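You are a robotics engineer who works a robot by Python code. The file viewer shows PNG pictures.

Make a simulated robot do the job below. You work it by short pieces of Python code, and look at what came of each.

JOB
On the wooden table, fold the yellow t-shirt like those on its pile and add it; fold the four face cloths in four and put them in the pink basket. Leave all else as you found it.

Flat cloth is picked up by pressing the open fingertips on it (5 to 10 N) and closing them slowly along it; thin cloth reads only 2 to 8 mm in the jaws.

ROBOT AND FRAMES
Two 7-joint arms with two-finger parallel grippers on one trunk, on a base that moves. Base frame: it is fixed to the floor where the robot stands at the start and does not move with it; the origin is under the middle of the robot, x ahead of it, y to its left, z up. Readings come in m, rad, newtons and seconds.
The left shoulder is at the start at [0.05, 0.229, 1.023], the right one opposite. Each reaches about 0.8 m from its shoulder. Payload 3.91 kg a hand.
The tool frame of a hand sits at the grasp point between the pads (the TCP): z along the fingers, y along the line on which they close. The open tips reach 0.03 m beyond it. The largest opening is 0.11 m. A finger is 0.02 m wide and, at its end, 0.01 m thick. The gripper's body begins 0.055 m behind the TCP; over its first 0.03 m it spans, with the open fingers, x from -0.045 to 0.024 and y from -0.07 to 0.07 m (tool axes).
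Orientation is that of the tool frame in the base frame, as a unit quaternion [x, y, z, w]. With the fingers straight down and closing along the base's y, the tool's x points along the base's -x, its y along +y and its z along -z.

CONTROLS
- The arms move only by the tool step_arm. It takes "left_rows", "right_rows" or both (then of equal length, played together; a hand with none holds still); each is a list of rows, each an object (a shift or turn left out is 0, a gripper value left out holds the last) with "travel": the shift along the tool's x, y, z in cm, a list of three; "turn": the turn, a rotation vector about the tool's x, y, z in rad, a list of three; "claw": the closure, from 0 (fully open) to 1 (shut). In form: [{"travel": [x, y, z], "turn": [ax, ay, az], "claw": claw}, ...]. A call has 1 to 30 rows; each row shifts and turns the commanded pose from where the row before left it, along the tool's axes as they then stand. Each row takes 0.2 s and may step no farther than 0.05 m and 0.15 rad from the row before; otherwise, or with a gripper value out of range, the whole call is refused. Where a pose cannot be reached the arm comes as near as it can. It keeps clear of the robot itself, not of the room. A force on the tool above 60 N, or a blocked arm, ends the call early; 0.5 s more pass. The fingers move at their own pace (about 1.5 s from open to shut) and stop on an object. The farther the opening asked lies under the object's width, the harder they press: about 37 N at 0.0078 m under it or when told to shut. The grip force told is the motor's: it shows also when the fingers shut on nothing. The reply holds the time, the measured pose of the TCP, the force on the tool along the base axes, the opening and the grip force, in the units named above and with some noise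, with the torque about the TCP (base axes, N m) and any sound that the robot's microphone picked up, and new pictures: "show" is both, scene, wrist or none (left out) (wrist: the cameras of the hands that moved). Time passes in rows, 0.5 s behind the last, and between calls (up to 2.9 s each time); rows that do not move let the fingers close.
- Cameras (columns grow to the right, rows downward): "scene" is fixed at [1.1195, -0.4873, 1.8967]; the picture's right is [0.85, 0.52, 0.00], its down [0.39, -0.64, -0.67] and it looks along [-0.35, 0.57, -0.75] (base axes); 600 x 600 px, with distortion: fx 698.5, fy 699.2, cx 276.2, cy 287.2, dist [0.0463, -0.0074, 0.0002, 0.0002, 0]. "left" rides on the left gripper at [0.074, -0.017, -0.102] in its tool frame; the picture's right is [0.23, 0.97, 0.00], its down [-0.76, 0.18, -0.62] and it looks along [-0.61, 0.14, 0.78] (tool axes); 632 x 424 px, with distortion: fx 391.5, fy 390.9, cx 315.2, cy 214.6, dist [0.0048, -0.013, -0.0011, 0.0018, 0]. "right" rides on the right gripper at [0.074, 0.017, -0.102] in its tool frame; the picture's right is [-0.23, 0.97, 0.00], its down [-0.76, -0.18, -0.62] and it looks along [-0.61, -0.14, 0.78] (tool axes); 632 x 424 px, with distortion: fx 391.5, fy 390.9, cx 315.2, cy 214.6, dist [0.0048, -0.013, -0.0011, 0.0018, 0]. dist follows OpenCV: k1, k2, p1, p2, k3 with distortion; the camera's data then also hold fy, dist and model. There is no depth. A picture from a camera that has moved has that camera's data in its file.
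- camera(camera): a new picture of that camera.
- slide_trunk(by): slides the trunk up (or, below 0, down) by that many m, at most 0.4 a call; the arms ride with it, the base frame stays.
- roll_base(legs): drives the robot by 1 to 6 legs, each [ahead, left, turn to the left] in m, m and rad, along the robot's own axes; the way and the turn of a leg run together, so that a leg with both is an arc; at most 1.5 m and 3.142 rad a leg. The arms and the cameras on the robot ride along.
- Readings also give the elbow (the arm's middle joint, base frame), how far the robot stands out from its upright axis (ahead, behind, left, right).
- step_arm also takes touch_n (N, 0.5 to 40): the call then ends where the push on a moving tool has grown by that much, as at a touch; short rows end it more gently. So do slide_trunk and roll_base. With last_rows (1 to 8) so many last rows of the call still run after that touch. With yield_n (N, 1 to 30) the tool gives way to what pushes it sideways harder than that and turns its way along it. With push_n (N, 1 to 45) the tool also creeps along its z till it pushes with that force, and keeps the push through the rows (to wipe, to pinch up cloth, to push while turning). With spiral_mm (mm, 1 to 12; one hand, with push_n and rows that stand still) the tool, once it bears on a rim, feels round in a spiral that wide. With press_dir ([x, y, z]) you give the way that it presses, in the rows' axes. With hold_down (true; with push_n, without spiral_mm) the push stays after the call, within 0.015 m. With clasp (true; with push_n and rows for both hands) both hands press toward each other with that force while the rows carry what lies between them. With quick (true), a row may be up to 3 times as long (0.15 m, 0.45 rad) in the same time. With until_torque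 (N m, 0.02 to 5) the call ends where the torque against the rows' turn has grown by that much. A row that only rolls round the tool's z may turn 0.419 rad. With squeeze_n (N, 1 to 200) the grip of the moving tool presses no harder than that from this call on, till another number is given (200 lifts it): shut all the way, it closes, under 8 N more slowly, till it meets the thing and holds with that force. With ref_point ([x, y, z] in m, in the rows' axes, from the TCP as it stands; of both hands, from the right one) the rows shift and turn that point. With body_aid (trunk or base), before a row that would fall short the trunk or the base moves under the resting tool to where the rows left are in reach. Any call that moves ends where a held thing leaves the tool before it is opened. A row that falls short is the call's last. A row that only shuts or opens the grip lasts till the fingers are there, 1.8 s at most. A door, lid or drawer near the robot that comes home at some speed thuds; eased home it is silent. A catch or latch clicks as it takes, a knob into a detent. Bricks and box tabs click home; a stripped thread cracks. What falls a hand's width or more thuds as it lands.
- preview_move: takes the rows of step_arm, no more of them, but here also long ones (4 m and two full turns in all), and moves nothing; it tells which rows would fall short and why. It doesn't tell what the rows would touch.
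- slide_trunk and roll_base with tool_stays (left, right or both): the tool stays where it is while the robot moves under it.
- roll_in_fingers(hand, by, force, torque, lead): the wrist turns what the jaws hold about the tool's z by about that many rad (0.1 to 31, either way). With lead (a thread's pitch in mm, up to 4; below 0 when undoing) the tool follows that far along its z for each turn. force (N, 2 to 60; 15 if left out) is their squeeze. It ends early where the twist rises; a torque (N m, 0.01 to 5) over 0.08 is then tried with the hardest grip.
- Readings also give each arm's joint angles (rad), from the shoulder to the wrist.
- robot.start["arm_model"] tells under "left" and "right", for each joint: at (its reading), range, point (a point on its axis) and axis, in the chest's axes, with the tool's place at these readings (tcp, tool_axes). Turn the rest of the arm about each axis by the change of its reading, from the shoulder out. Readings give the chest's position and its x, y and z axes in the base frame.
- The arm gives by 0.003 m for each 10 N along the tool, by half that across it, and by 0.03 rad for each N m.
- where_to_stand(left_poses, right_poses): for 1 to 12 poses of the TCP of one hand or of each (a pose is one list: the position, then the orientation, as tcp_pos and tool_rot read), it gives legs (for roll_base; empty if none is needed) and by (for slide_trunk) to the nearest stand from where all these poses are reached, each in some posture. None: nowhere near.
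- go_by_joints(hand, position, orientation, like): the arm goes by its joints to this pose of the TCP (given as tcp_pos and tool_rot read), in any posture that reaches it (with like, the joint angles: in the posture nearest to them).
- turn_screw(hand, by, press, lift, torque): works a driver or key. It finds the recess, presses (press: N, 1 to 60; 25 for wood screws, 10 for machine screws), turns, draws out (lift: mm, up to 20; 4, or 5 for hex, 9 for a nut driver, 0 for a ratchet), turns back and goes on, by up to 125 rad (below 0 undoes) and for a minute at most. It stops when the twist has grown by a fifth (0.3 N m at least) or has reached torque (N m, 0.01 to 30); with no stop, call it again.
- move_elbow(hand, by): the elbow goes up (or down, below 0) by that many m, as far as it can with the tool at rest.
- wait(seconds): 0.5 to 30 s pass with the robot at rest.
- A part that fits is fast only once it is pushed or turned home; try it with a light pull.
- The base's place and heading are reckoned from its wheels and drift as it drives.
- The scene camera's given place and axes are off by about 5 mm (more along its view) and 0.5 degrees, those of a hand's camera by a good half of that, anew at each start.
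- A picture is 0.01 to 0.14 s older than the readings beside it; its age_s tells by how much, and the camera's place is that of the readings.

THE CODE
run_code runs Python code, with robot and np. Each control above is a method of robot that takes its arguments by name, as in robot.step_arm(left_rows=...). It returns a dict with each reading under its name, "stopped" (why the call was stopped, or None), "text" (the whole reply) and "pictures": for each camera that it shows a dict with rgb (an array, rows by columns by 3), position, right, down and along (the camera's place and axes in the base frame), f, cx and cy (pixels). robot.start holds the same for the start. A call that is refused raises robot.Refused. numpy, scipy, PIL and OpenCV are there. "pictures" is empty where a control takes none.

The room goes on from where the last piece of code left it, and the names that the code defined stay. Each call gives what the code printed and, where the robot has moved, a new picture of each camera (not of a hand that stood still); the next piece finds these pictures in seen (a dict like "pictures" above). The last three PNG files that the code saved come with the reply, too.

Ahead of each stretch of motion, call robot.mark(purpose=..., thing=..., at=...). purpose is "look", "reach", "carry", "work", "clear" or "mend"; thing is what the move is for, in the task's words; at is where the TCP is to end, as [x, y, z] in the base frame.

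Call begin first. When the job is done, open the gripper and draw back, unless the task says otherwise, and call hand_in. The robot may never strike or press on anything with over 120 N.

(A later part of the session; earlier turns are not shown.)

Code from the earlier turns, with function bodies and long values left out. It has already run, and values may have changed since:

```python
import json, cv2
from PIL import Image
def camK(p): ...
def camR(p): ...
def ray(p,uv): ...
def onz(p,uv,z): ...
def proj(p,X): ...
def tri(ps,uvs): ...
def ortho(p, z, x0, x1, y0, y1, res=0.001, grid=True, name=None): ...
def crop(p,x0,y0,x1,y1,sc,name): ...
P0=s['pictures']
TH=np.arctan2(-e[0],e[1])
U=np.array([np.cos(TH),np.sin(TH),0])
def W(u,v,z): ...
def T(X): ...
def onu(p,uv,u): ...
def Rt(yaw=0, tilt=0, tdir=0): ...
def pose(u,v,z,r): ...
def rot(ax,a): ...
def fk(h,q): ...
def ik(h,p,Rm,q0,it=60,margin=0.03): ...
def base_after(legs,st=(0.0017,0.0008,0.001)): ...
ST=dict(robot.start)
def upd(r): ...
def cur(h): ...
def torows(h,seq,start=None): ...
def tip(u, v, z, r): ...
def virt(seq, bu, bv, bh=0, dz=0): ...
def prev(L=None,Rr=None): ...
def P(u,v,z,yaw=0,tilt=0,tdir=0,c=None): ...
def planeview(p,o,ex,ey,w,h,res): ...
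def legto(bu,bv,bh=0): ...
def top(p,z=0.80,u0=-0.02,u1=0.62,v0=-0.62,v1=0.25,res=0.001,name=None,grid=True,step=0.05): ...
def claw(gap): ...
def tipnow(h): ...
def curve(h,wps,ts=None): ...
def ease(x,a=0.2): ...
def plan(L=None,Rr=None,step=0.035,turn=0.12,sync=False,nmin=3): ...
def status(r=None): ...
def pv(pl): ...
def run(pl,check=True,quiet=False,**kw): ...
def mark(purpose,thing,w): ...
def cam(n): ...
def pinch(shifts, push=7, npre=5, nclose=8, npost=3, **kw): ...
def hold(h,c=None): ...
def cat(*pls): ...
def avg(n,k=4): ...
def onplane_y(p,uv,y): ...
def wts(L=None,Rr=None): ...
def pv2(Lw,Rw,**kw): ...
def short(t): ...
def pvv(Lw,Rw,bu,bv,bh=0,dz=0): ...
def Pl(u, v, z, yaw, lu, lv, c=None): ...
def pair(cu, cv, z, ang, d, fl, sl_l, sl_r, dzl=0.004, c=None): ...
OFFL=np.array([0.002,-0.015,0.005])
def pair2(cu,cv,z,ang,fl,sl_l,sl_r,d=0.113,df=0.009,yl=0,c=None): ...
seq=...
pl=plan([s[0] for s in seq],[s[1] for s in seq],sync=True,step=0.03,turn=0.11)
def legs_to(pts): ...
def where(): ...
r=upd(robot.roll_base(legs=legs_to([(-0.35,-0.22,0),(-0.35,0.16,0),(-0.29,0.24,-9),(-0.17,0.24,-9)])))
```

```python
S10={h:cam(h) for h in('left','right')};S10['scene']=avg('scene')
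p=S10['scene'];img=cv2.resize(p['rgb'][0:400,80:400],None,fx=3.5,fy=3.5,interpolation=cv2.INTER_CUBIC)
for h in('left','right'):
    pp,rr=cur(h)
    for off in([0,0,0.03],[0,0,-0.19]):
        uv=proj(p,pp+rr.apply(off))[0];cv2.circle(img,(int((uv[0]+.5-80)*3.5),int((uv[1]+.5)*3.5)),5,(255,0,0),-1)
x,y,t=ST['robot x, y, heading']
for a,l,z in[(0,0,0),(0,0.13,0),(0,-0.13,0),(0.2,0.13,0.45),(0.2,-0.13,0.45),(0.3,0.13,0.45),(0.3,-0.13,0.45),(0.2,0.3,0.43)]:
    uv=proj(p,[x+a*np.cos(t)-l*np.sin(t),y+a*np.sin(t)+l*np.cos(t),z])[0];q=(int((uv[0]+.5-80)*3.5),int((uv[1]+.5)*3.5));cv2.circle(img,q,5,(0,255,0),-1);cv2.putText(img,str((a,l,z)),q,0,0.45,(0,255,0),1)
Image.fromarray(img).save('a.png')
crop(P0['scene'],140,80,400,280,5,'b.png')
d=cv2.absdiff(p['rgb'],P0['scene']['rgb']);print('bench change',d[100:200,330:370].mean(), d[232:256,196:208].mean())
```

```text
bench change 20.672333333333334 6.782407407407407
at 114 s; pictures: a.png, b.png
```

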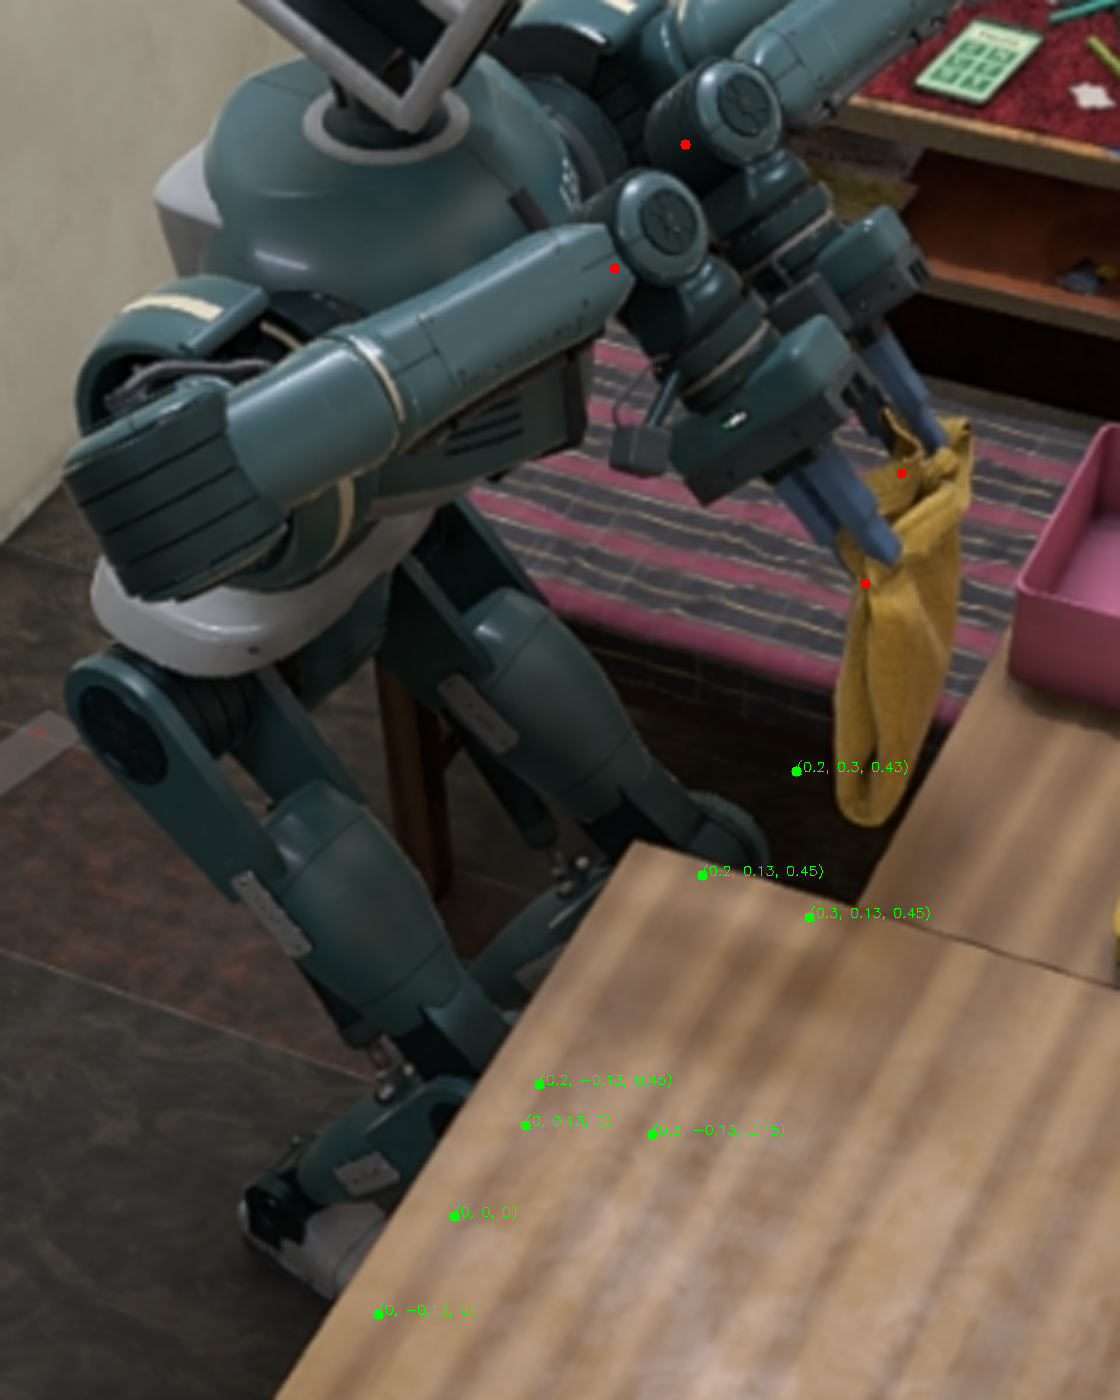

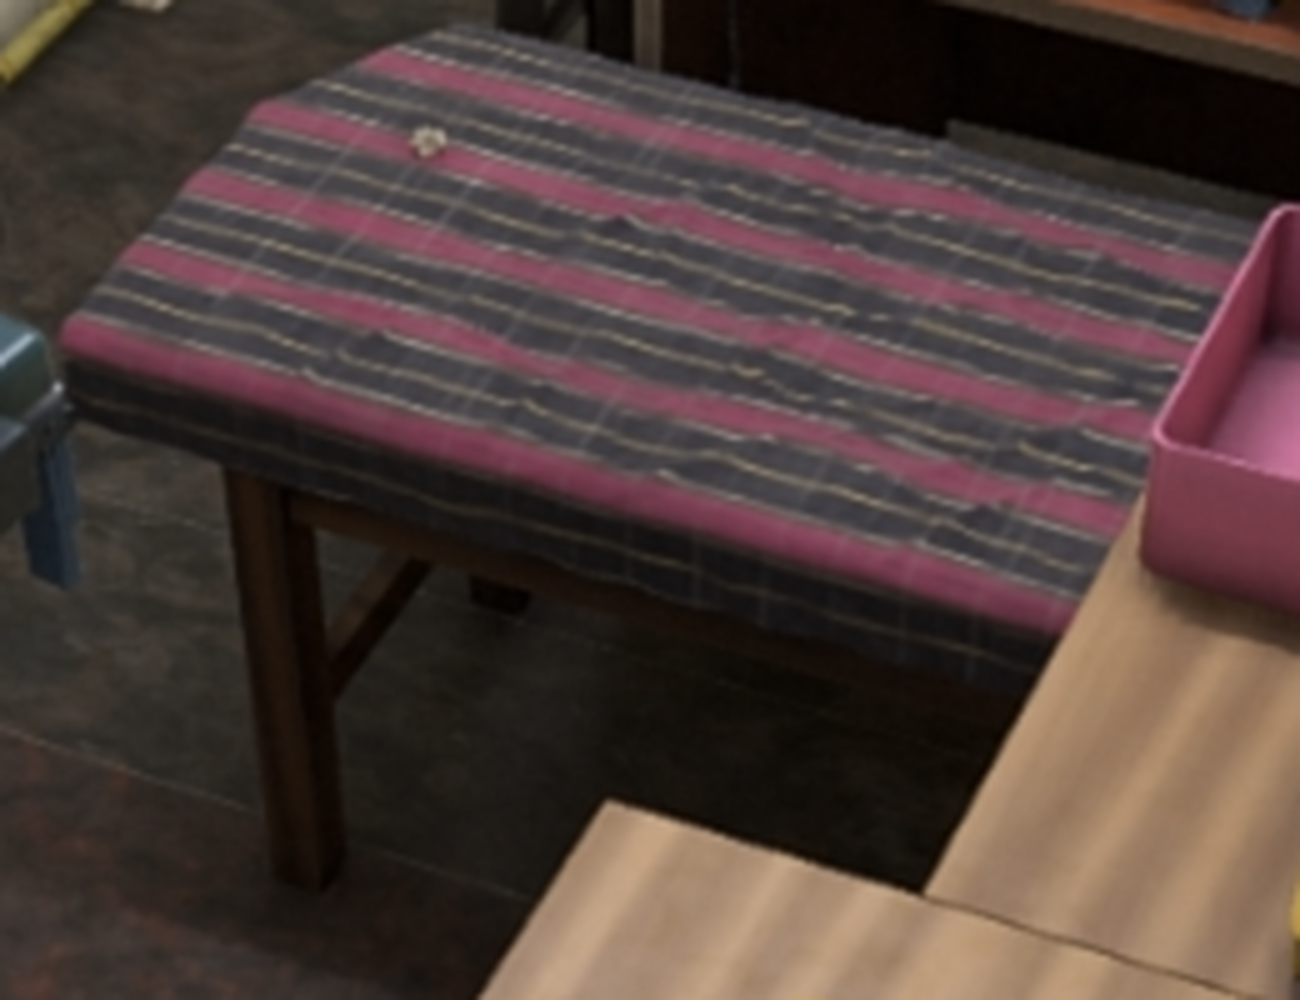

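```python
top(S10['left'],z=0.80,name='a.png',res=0.0007,v1=0.5,v0=-0.3,u0=-0.1,u1=0.65)
top(S10['right'],z=0.84,name='b.png',res=0.0007,v1=0.5,v0=-0.3,u0=-0.1,u1=0.65)
X,e=tri([S10['left'],S10['right']],[(501,151),(44,77)]);print('bracket foot',T(X),e,'scene',T(onu(P0['scene'],[[571,232]],0.595)))
crop(S10['left'],0,0,632,330,2.2,'c.png')
print('side leg',T(onz(S10['right'],[[575,91]],0)))
```

```text
bracket foot [0.53693697 0.04316426 1.02838789] [array([0., 0.]), array([ 0. , -0.1])] scene [[0.595      0.02779128 1.02741917]]
side leg [[0.27994193 0.42671663 0.        ]]
at 114 s; pictures: a.png, b.png, c.png
```

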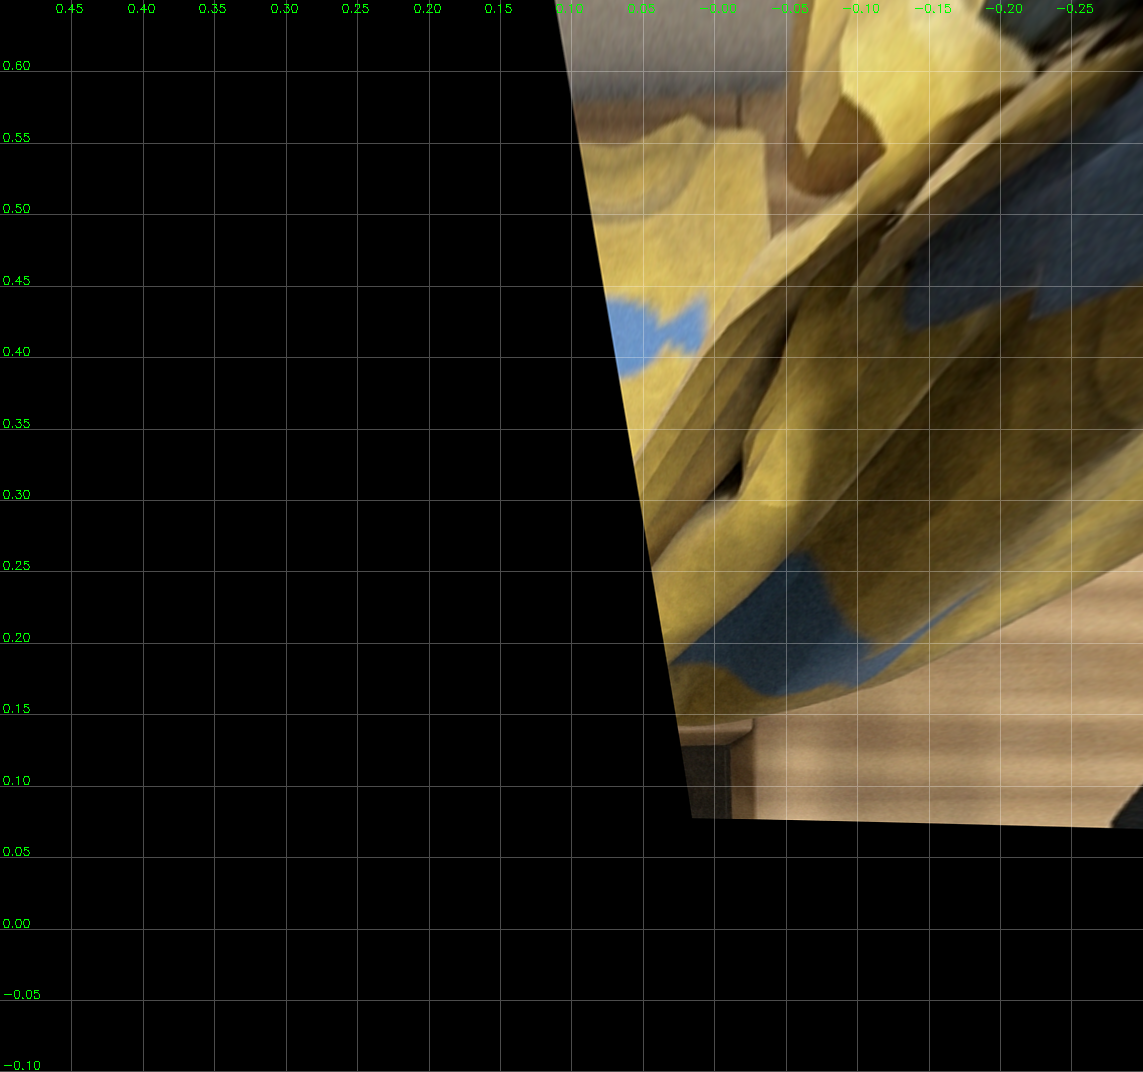

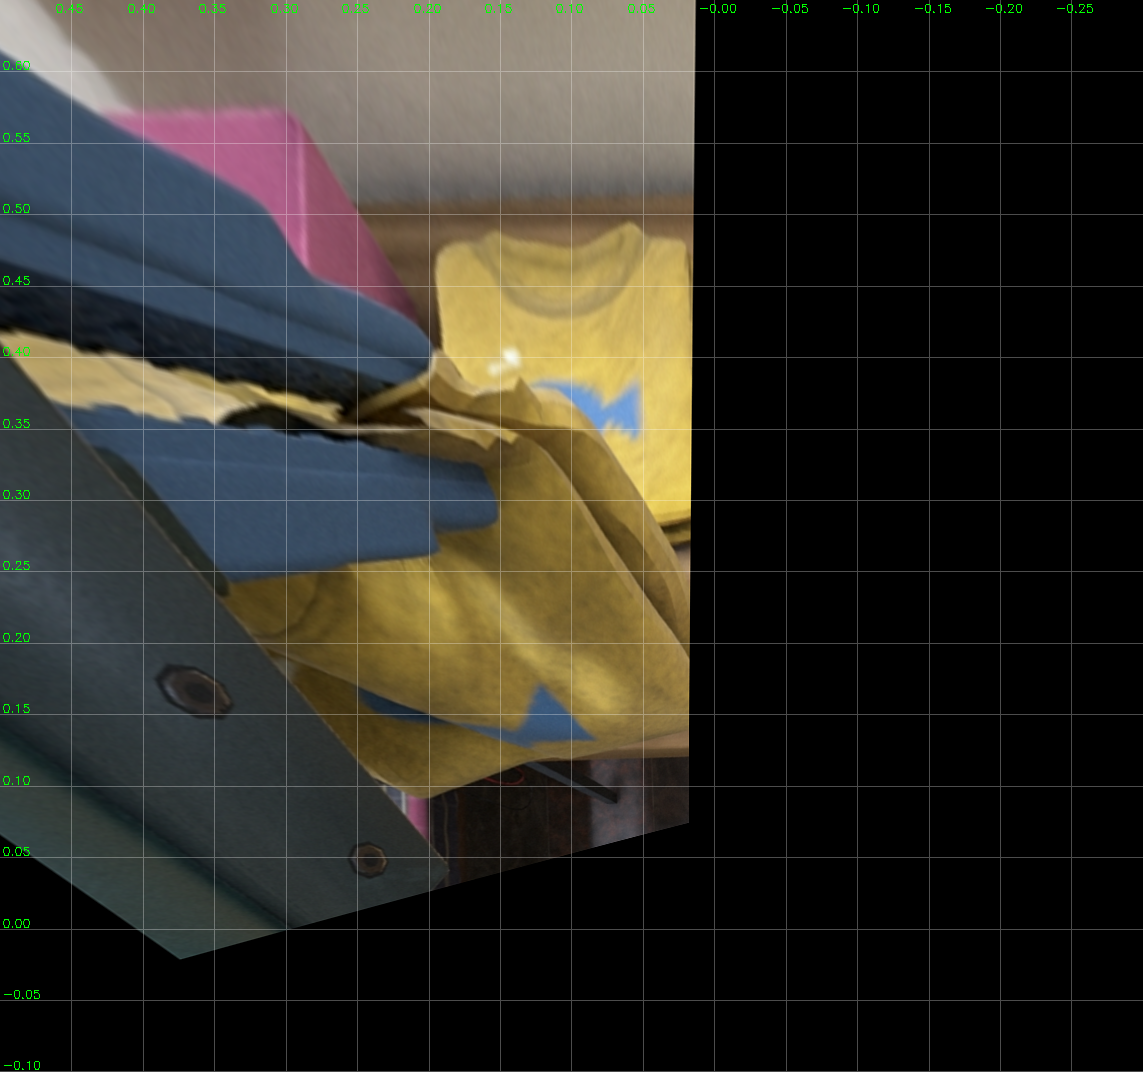

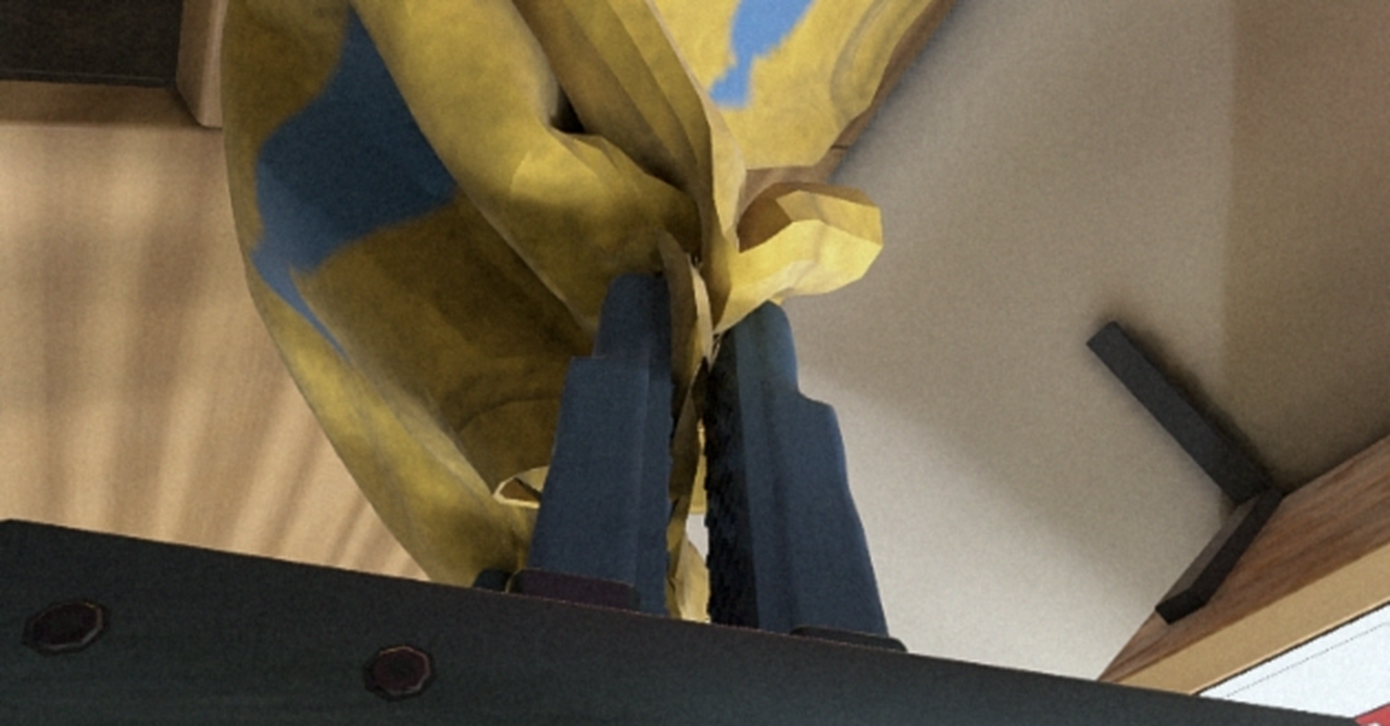

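```python
print('shelf front edges',T(onu(S10['left'],[[503,309],[630,200],[546,315],[630,273]],0.368)).round(3))
print('bracket arm',T(onu(S10['left'],[[575,226]],0.585)).round(3))
x,y,t=ST['robot x, y, heading']
def rel(a,l,z): 
    q=T([x+a*np.cos(t)-l*np.sin(t),y+a*np.sin(t)+l*np.cos(t),0]);return P(q[0],q[1],z)
for a in(0.60,0.63,0.66,0.7):print(a,wts([rel(a,0.229,0.9)],[rel(a,-0.229,0.9)]))
for fl in(28,33,38):
    s2=[pair2(0.29,0.088,1.01,0,42,12,2,yl=10),pair2(0.385,0.088,0.92,0,40,12,2,yl=10),pair2(0.465,0.088,0.85,0,fl,12,0,yl=10)]
    print(fl,short(prev(virt([s[0] for s in s2],-0.213,0.19,-5.6),virt([s[1] for s in s2],-0.213,0.19,-5.6))))
```

```text
shelf front edges [[3.680e-01 1.000e-03 1.166e+00]
 [3.680e-01 1.400e-01 1.137e+00]
 [3.680e-01 3.100e-02 1.187e+00]
 [3.680e-01 1.060e-01 1.184e+00]]
bracket arm [[0.585 0.034 1.158]]
0.6 ([[0.075, 0.0, 0.0]], 0.0, (array([-0.224,  0.191]), np.float64(-5.6)))
0.63 ([[0.075, 0.0, 0.0]], 0.1, (array([-0.224,  0.191]), np.float64(-5.6)))
0.66 ([[0.075, 0.0, 0.0]], 0.1, (array([-0.224,  0.191]), np.float64(-5.6)))
0.7 ([[0.075, 0.0, 0.0]], 0.1, (array([-0.224,  0.191]), np.float64(-5.6)))
28 left : row 3 (row 3: joint 7 at its end (1 is at the shoulder); short by 0.092 m and 0.175 rad; another posture of the arm reaches the last pose; wit
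33 left : row 3 (row 3: joint 7 at its end (1 is at the shoulder); short by 0.082 m and 0.105 rad; another posture of the arm reaches the last pose; wit
38 left : row 3 (row 3: joint 7 at its end (1 is at the shoulder); short by 0.062 m and 0.035 rad; another posture of the arm reaches the last pose; wit
at 116 s; pictures: scene
```

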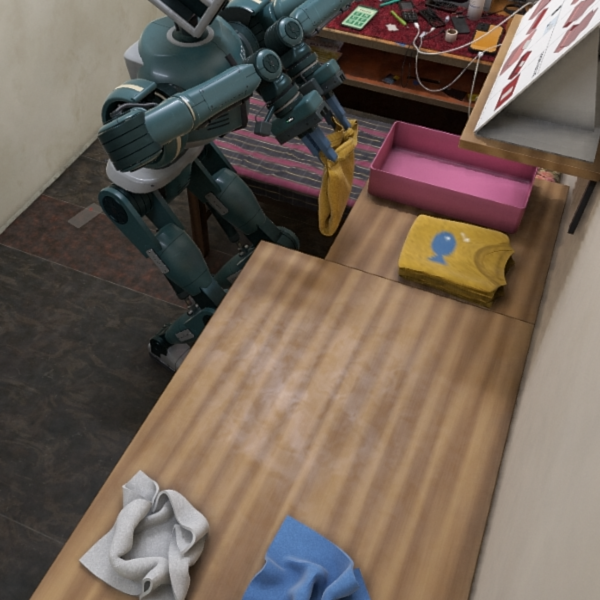

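```python
import itertools
for bh,yl,sl,dz in itertools.product((-6,-13,-19),(10,22),(12,20),(0,0.06)):
    out=[]
    for fl in(32,40):
        s2=[pair2(0.29,0.088,1.01,0,42,sl,2,yl=yl),pair2(0.385,0.088,0.92,0,41,sl,2,yl=yl),pair2(0.468,0.088,0.85,0,fl,sl,0,yl=yl)]
        t_=prev(virt([s[0] for s in s2],-0.215,0.19,bh,dz),virt([s[1] for s in s2],-0.215,0.19,bh,dz))
        out.append('ok' if 'every row' in t_ else t_[:110].replace('hand would fall short','').replace('(1 is at the shoulder)',''))
    print(bh,yl,sl,dz,out)
```

```text
-6 10 12 0 ['left : row 3 (row 3: joint 7 at its end ; short by 0.081 m and 0.12', 'left : row 3 (row 3: joint 7 at its end ; short by 0.039 m and 0.0 ']
-6 10 12 0.06 ['left : row 3 (row 3: joint 7 at its end ; short by 0.053 m and 0.07', 'ok']
-6 10 20 0 ['left : row 3 (row 3: joint 7 at its end ; short by 0.07 m and 0.105', 'left : row 3 (row 3: joint 7 at its end ; short by 0.018 m and 0.0 ']
-6 10 20 0.06 ['left : row 3 (row 3: joint 7 at its end ; short by 0.043 m and 0.07', 'ok']
-6 22 12 0 ['left : row 3 (row 3: joint 7 at its end ; short by 0.04 m and 0.052', 'ok']
-6 22 12 0.06 ['left : row 3 (row 3: joint 7 at its end ; short by 0.02 m and 0.035', 'ok']
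-6 22 20 0 ['left : row 3 (row 3: joint 7 at its end ; short by 0.037 m and 0.05', 'ok']
-6 22 20 0.06 ['left : row 3 (row 3: joint 7 at its end ; short by 0.02 m and 0.035', 'ok']
-13 10 12 0 ['left : row 3 (row 3: joint 7 at its end ; short by 0.056 m and 0.08', 'ok']
-13 10 12 0.06 ['left : row 3 (row 3: joint 7 at its end ; short by 0.028 m and 0.03', 'ok']
-13 10 20 0 ['left : row 3 (row 3: joint 7 at its end ; short by 0.047 m and 0.07', 'ok']
-13 10 20 0.06 ['left : row 3 (row 3: joint 7 at its end ; short by 0.021 m and 0.03', 'ok']
-13 22 12 0 ['left : row 3 (row 3: joint 7 at its end ; short by 0.015 m and 0.01', 'ok']
-13 22 12 0.06 ['ok', 'ok']
-13 22 20 0 ['left : row 3 (row 3: joint 7 at its end ; short by 0.015 m and 0.01', 'ok']
-13 22 20 0.06 ['ok', 'ok']
-19 10 12 0 ['left : row 3 (row 3: joint 7 at its end ; short by 0.037 m and 0.05', 'ok']
-19 10 12 0.06 ['left : row 3 (row 3: joint 3, 7 at its end ; short by 0.009 m and 0', 'ok']
-19 10 20 0 ['left : row 3 (row 3: joint 3, 7 at its end ; short by 0.026 m and 0', 'ok']
-19 10 20 0.06 ['left : row 3 (row 3: joint 7 at its end ; short by 0.005 m and 0.0 ', 'ok']
-19 22 12 0 ['ok', 'ok']
-19 22 12 0.06 ['ok', 'ok']
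-19 22 20 0 ['ok', 'ok']
-19 22 20 0.06 ['ok', 'ok']
at 116 s; pictures: scene
```

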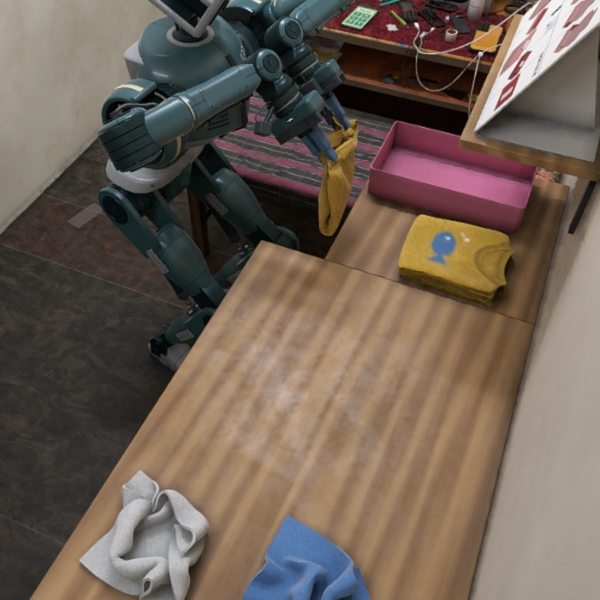

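```python
def legs_to(pts):
    x,y,t=ST['robot x, y, heading'];out=[]
    for bu,bv,bh in pts:
        w=W(bu,bv,0);d=w[:2]-np.array([x,y]);t2=TH+np.radians(bh);tm=(t+t2)/2;k=1/np.sinc((t2-t)/2/np.pi)
        out.append([float(k*(d[0]*np.cos(tm)+d[1]*np.sin(tm))),float(k*(-d[0]*np.sin(tm)+d[1]*np.cos(tm))),float(t2-t)])
        x,y,t=w[0],w[1],t2
    return out
mark('carry','yellow t-shirt',P(0.28,0.09,1.02))
lg=legs_to([(-0.219,0.191,-17)]);print(lg)
r=upd(robot.roll_base(legs=lg));print(r['stopped'],where())
if not r['stopped']:
    g=pair2(0.285,0.088,1.025,0,40,13,2,yl=14)
    r=run(plan([g[0]],[g[1]],sync=True,step=0.022))
    S11={h:cam(h) for h in('left','right','scene')}
    p=S11['scene'];img=cv2.resize(p['rgb'][60:340,300:580],None,fx=4,fy=4,interpolation=cv2.INTER_CUBIC)
    for h in('left','right'):
        pp,rr=cur(h)
        for off in([0,0,0.03],[0,0.012,0.03],[0,-0.012,0.03]):
            uv=proj(p,pp+rr.apply(off))[0];cv2.circle(img,(int((uv[0]+.5-300)*4),int((uv[1]+.5-60)*4)),3,(255,0,0),-1)
    Image.fromarray(img).save('a.png')
    top(S11['left'],z=0.832,name='b.png',res=0.0006,v1=0.35,v0=-0.15,u0=0.1,u1=0.65)
    top(S11['right'],z=0.832,name='c.png',res=0.0006,v1=0.35,v0=-0.15,u0=0.1,u1=0.65)
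```

```text
[[0.08002298022033402, 0.008441930816433674, -0.19975513105167178]]
None (array([-0.223,  0.189]), -16.8)
left tip [0.2829 0.1292 1.0298] F [-0.5, 0.1, -0.2] gap 0.0082 grip 36.4 q [2.13, 0.58, -1.62, 1.95, -1.76, 1.48, -2.79] elb [0.16 0.47 1.16]
right tip [0.2896 0.0315 1.0241] F [0.1, -1.0, 0.7] gap 0.0072 grip 32.6 q [2.18, 0.36, -1.76, 1.7, -1.64, 1.22, 2.69] elb [-0.03 -0.2   1.19]
t 120.0 stopped: None
  > left joints allow a turn about the tool's z of: [0.175, -2.269]
  > right joints allow a turn about the tool's z of: [0.349, -5.585]
  > stops so far: 1
at 120 s; pictures: scene, right, left, a.png, b.png, c.png
```

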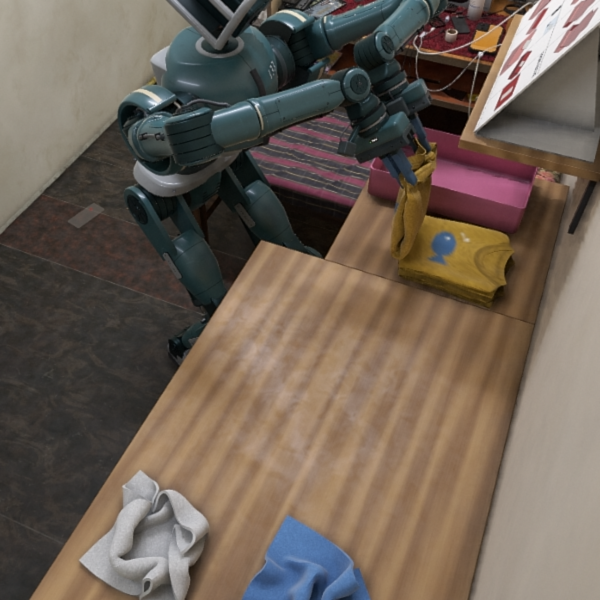

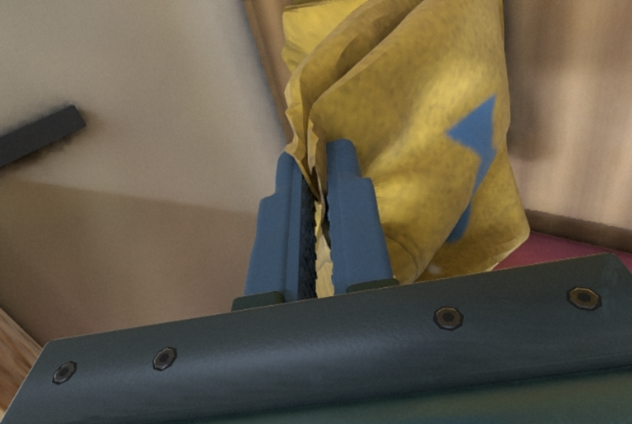

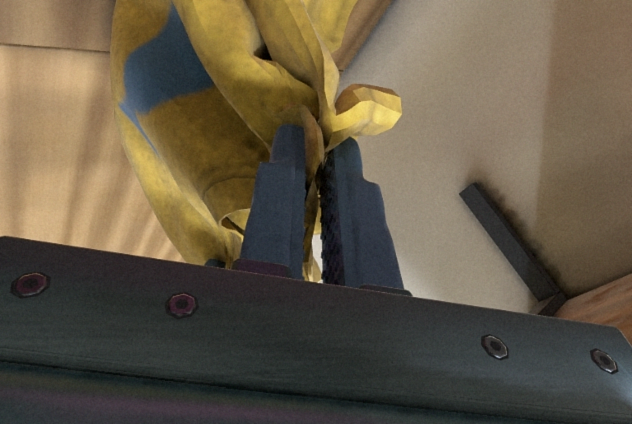

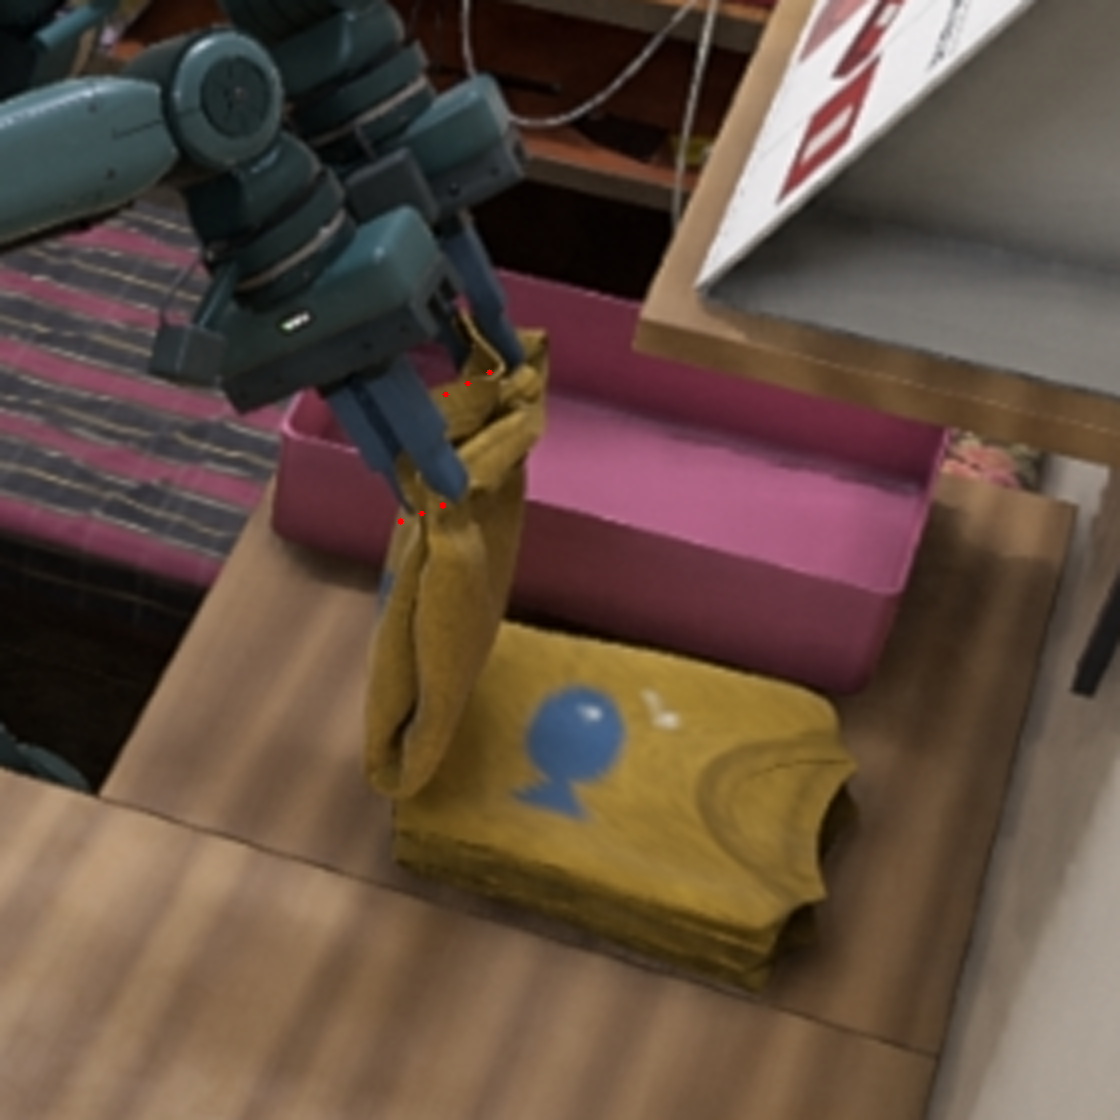

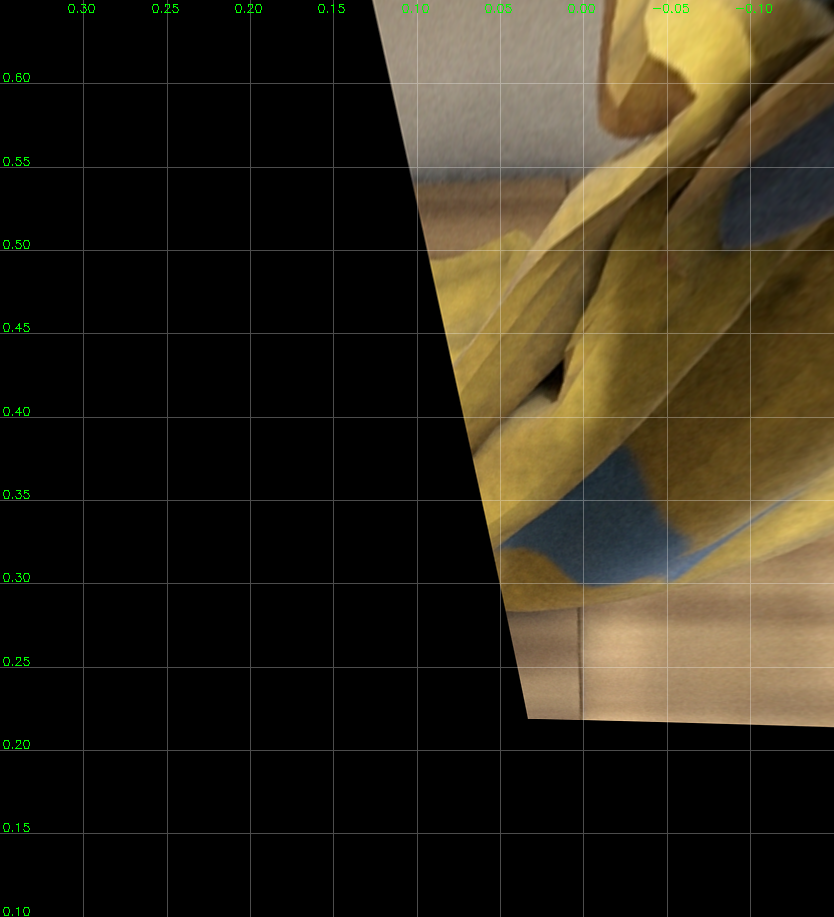

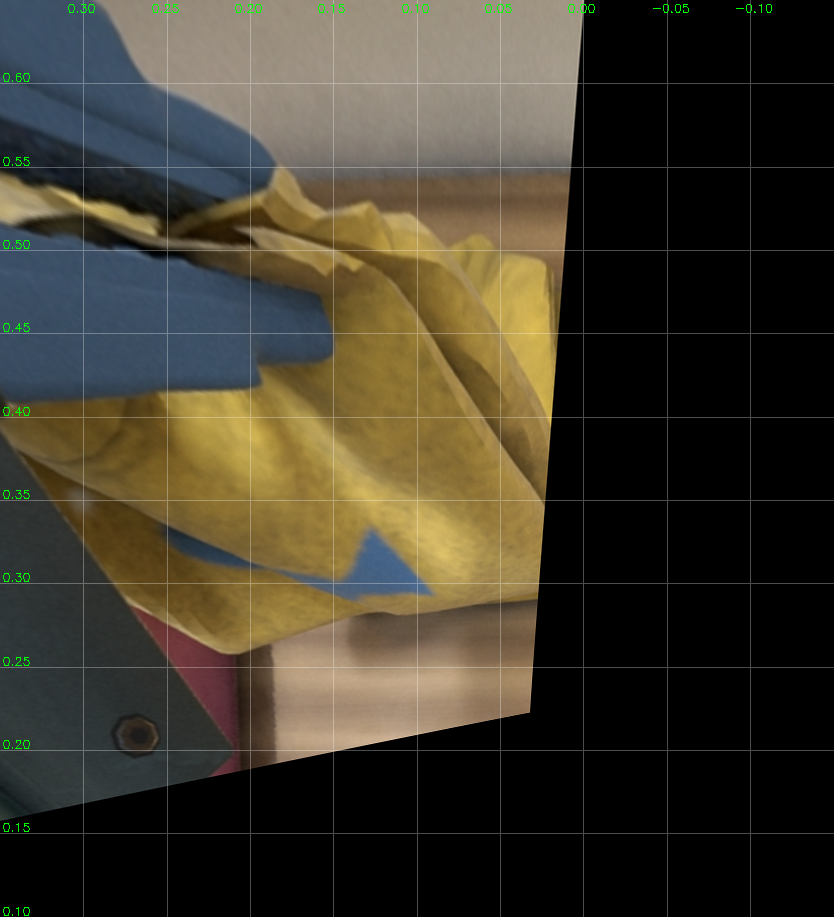

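```python
seq=[pair2(0.305,0.112,1.008,0,39,13,2,yl=14),pair2(0.316,0.112,0.988,0,38,13,2,yl=15),pair2(0.352,0.112,0.966,0,37,13,2,yl=16),pair2(0.395,0.112,0.93,0,36,13,2,yl=17)]
mark('carry','yellow t-shirt',seq[-1][1])
r=run(plan([s[0] for s in seq],[s[1] for s in seq],sync=True,step=0.016))
crop(avg('scene'),350,140,560,330,5,'a.png')
```

```text
left tip [0.3925 0.1533 0.9355] F [-0.4, 0.2, 0.1] gap 0.0082 grip 36.5 q [1.89, 0.65, -1.72, 1.72, -1.9, 1.23, -2.98] elb [0.18 0.49 1.1 ]
right tip [0.3985 0.0562 0.9303] F [-0.1, -1.0, 0.8] gap 0.0072 grip 32.7 q [1.91, 0.07, -1.82, 1.18, -1.68, 1.1, 2.47] elb [ 0.04 -0.13  1.12]
t 123.3 stopped: None
  > left joints allow a turn about the tool's z of: [0.0, -6.283]
  > right joints allow a turn about the tool's z of: [0.524, -5.411]
  > stops so far: 1
at 123 s; pictures: scene, right, left, a.png
```

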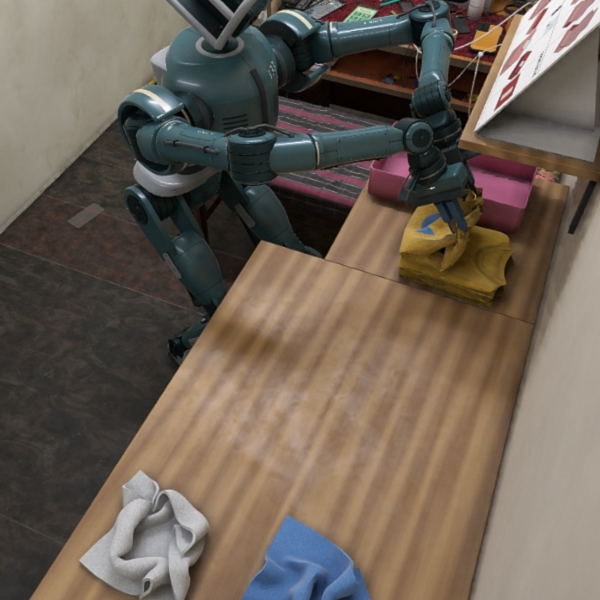

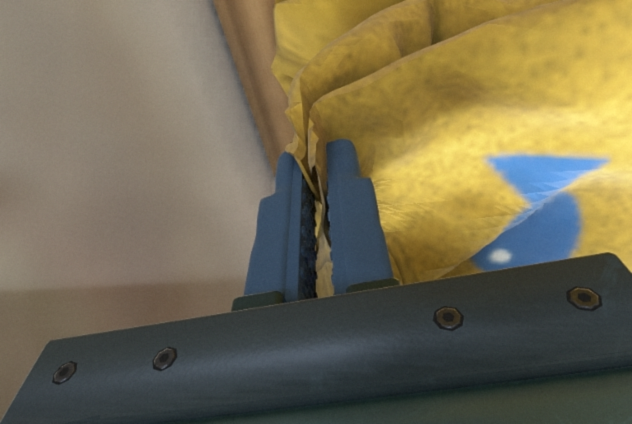

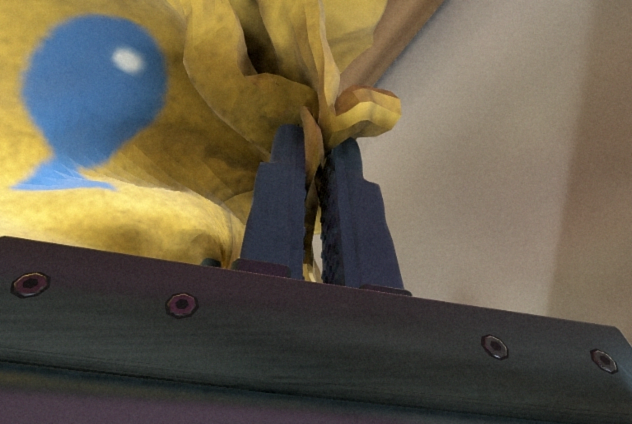

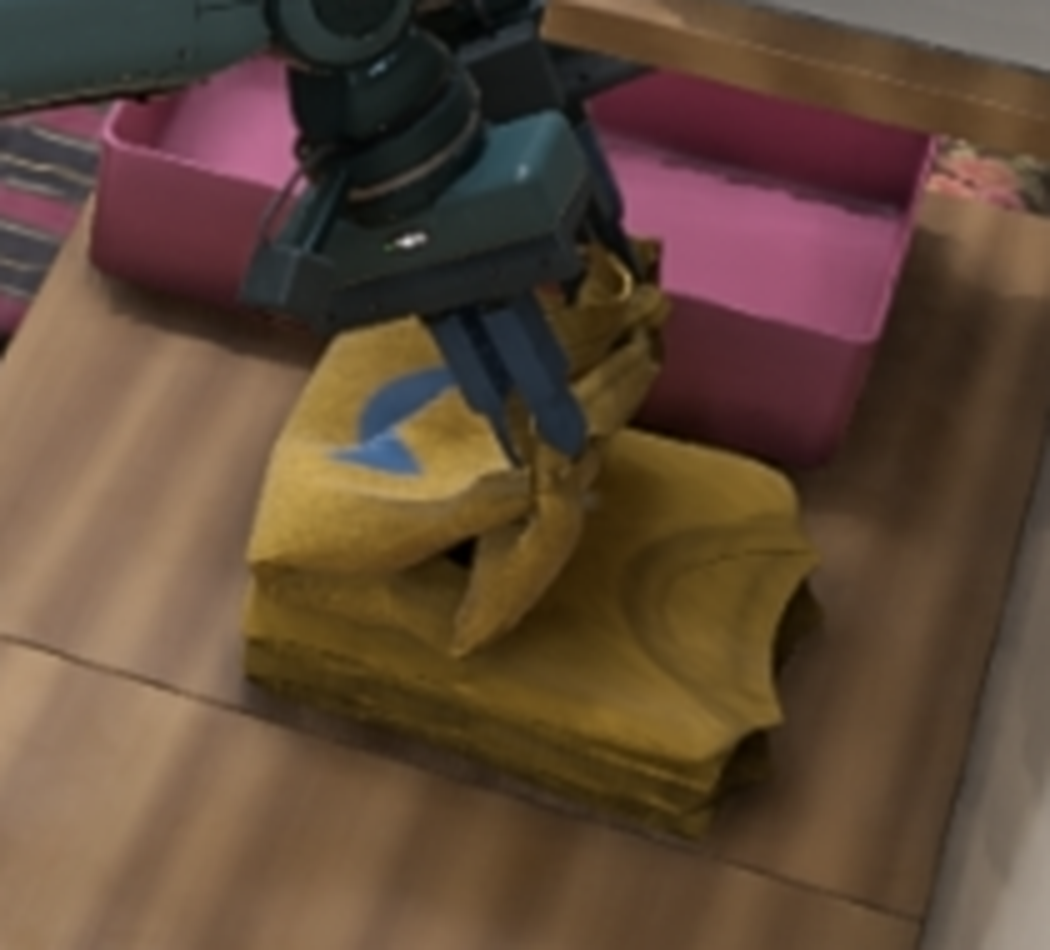

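```python
for yl,fl in[(22,36),(26,36),(26,39),(30,36),(30,40),(34,38)]:
    seq=[pair2(0.43,0.112,0.895,0,(fl+36)/2,13,1,yl=(17+yl)/2+2),pair2(0.45,0.112,0.868,0,fl,13,0,yl=yl-1),pair2(0.458,0.112,0.85,0,fl,13,0,yl=yl)]
    pl=plan([s[0] for s in seq],[s[1] for s in seq],sync=True,step=0.014);t_=pv(pl);print(yl,fl,short(t_))
    if 'every row' in t_:break
mark('carry','yellow t-shirt',seq[-1][1])
r=run(pl)
p=avg('scene');crop(p,350,140,560,330,5,'a.png');top(p,z=0.845,name='b.png',res=0.0005,v1=0.3,v0=-0.1,u0=0.22,u1=0.6);
```

```text
22 36 every row is in reach
left tip [0.4526 0.1537 0.8644] F [-5.8, 1.1, 12.8] gap 0.008 grip 36.4 q [1.74, 0.59, -1.79, 1.49, -1.98, 1.04, -2.97] elb [0.19 0.47 1.06]
right tip [0.4607 0.0555 0.8555] F [-2.0, -1.7, 9.0] gap 0.0072 grip 32.5 q [1.69, -0.12, -1.82, 0.74, -1.67, 0.96, 2.25] elb [ 0.07 -0.08  1.05]
t 125.8 stopped: None
  > left joints allow a turn about the tool's z of: [0.0, -6.283]
  > right joints allow a turn about the tool's z of: [0.698, -5.236]
  > stops so far: 1
at 126 s; pictures: scene, right, left, a.png, b.png
```

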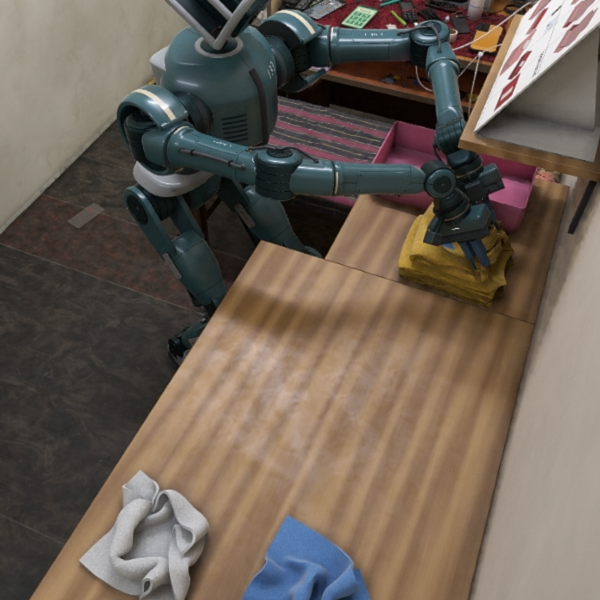

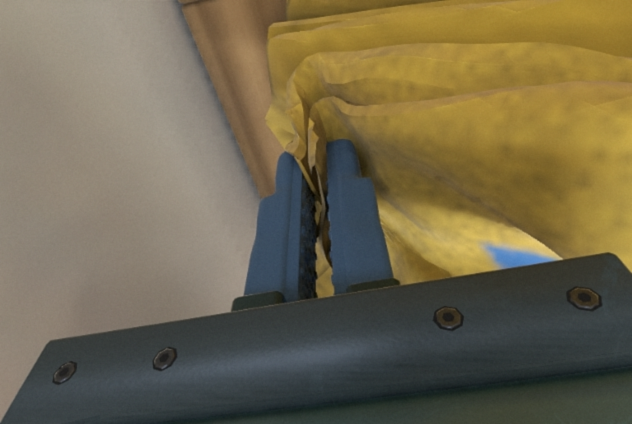

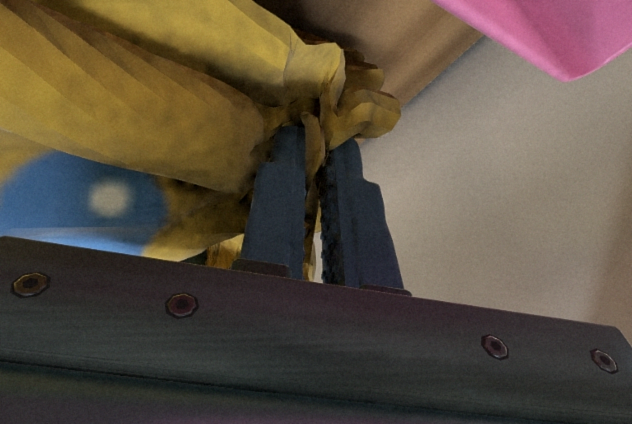

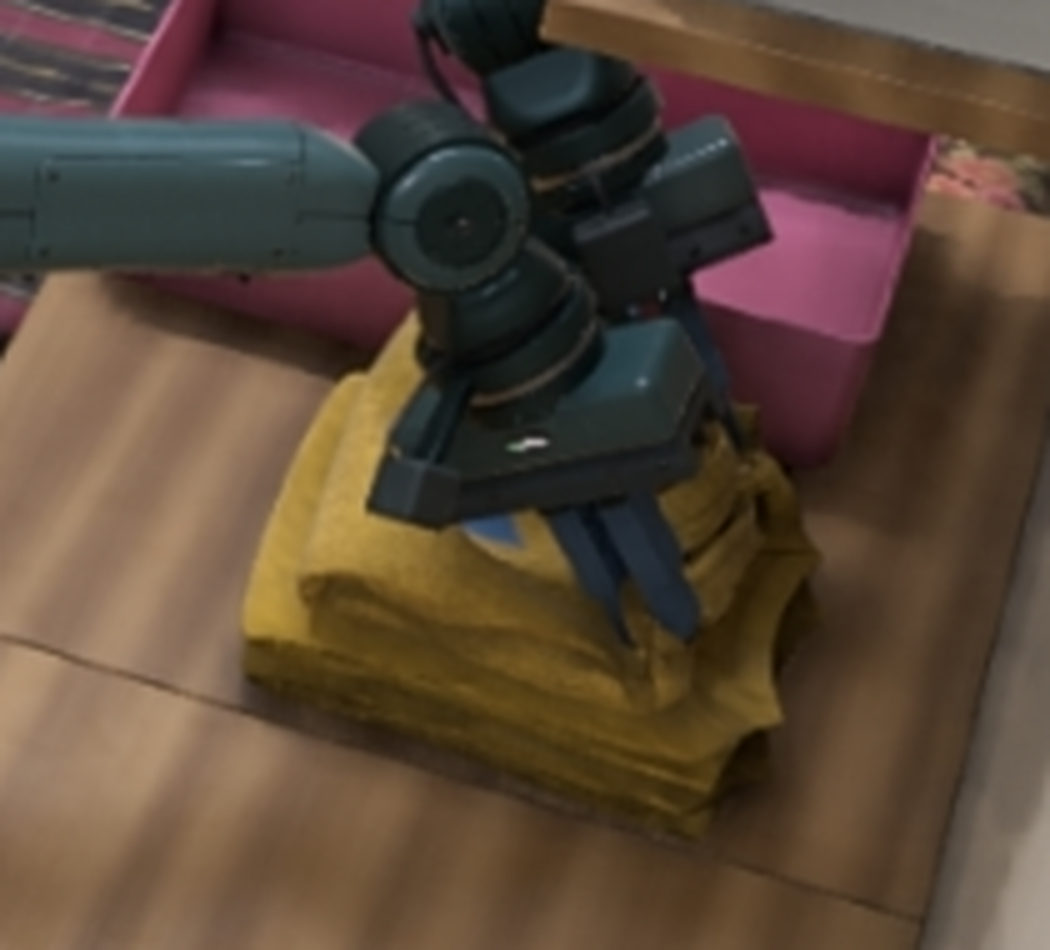

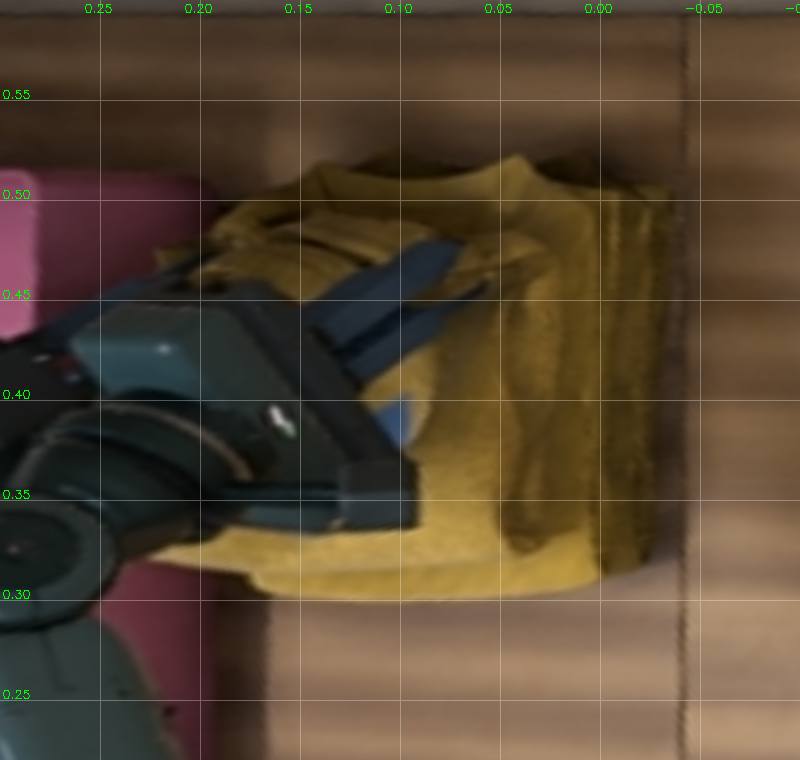

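```python
def opened(w,gap0,gap,dirw):
    # open from gap0 to gap with the finger opposite dirw staying in place
    y=w[1].apply([0,1,0]);y=y*np.sign(y@dirw)
    return (w[0]+y*(gap-gap0)/2,w[1],claw(gap))
g0=pair2(0.455,0.107,0.858,0,36,13,0,yl=23);g1=pair2(0.453,0.102,0.862,0,36,13,0,yl=24)
Lw=[g0[0],g1[0],g1[0]]+[opened(g1[0],0.008,g,U) for g in(0.018,0.03,0.042,0.05)]
Rw=[g0[1],g1[1],g1[1]]+[opened(g1[1],0.008,g,U) for g in(0.018,0.03,0.042,0.05)]
mark('clear','yellow t-shirt',Rw[-1])
r=run({'left':Lw,'right':Rw})
p=avg('scene');crop(p,350,140,560,330,5,'a.png')
```

```text
left tip [0.4686 0.1535 0.873 ] F [-2.9, 1.7, 9.6] gap 0.0496 grip 0.0 q [1.76, 0.56, -1.8, 1.4, -1.9, 1.03, -3.02] elb [0.19 0.46 1.07]
right tip [0.4748 0.0449 0.8693] F [-1.0, -1.0, 2.5] gap 0.0506 grip 0.1 q [1.68, -0.18, -1.78, 0.56, -1.61, 1.0, 2.08] elb [ 0.07 -0.06  1.05]
t 127.8 stopped: None
  > left joints allow a turn about the tool's z of: [0.0, -6.283]
  > right joints allow a turn about the tool's z of: [0.873, -5.061]
  > stops so far: 1
at 128 s; pictures: scene, right, left, a.png
```

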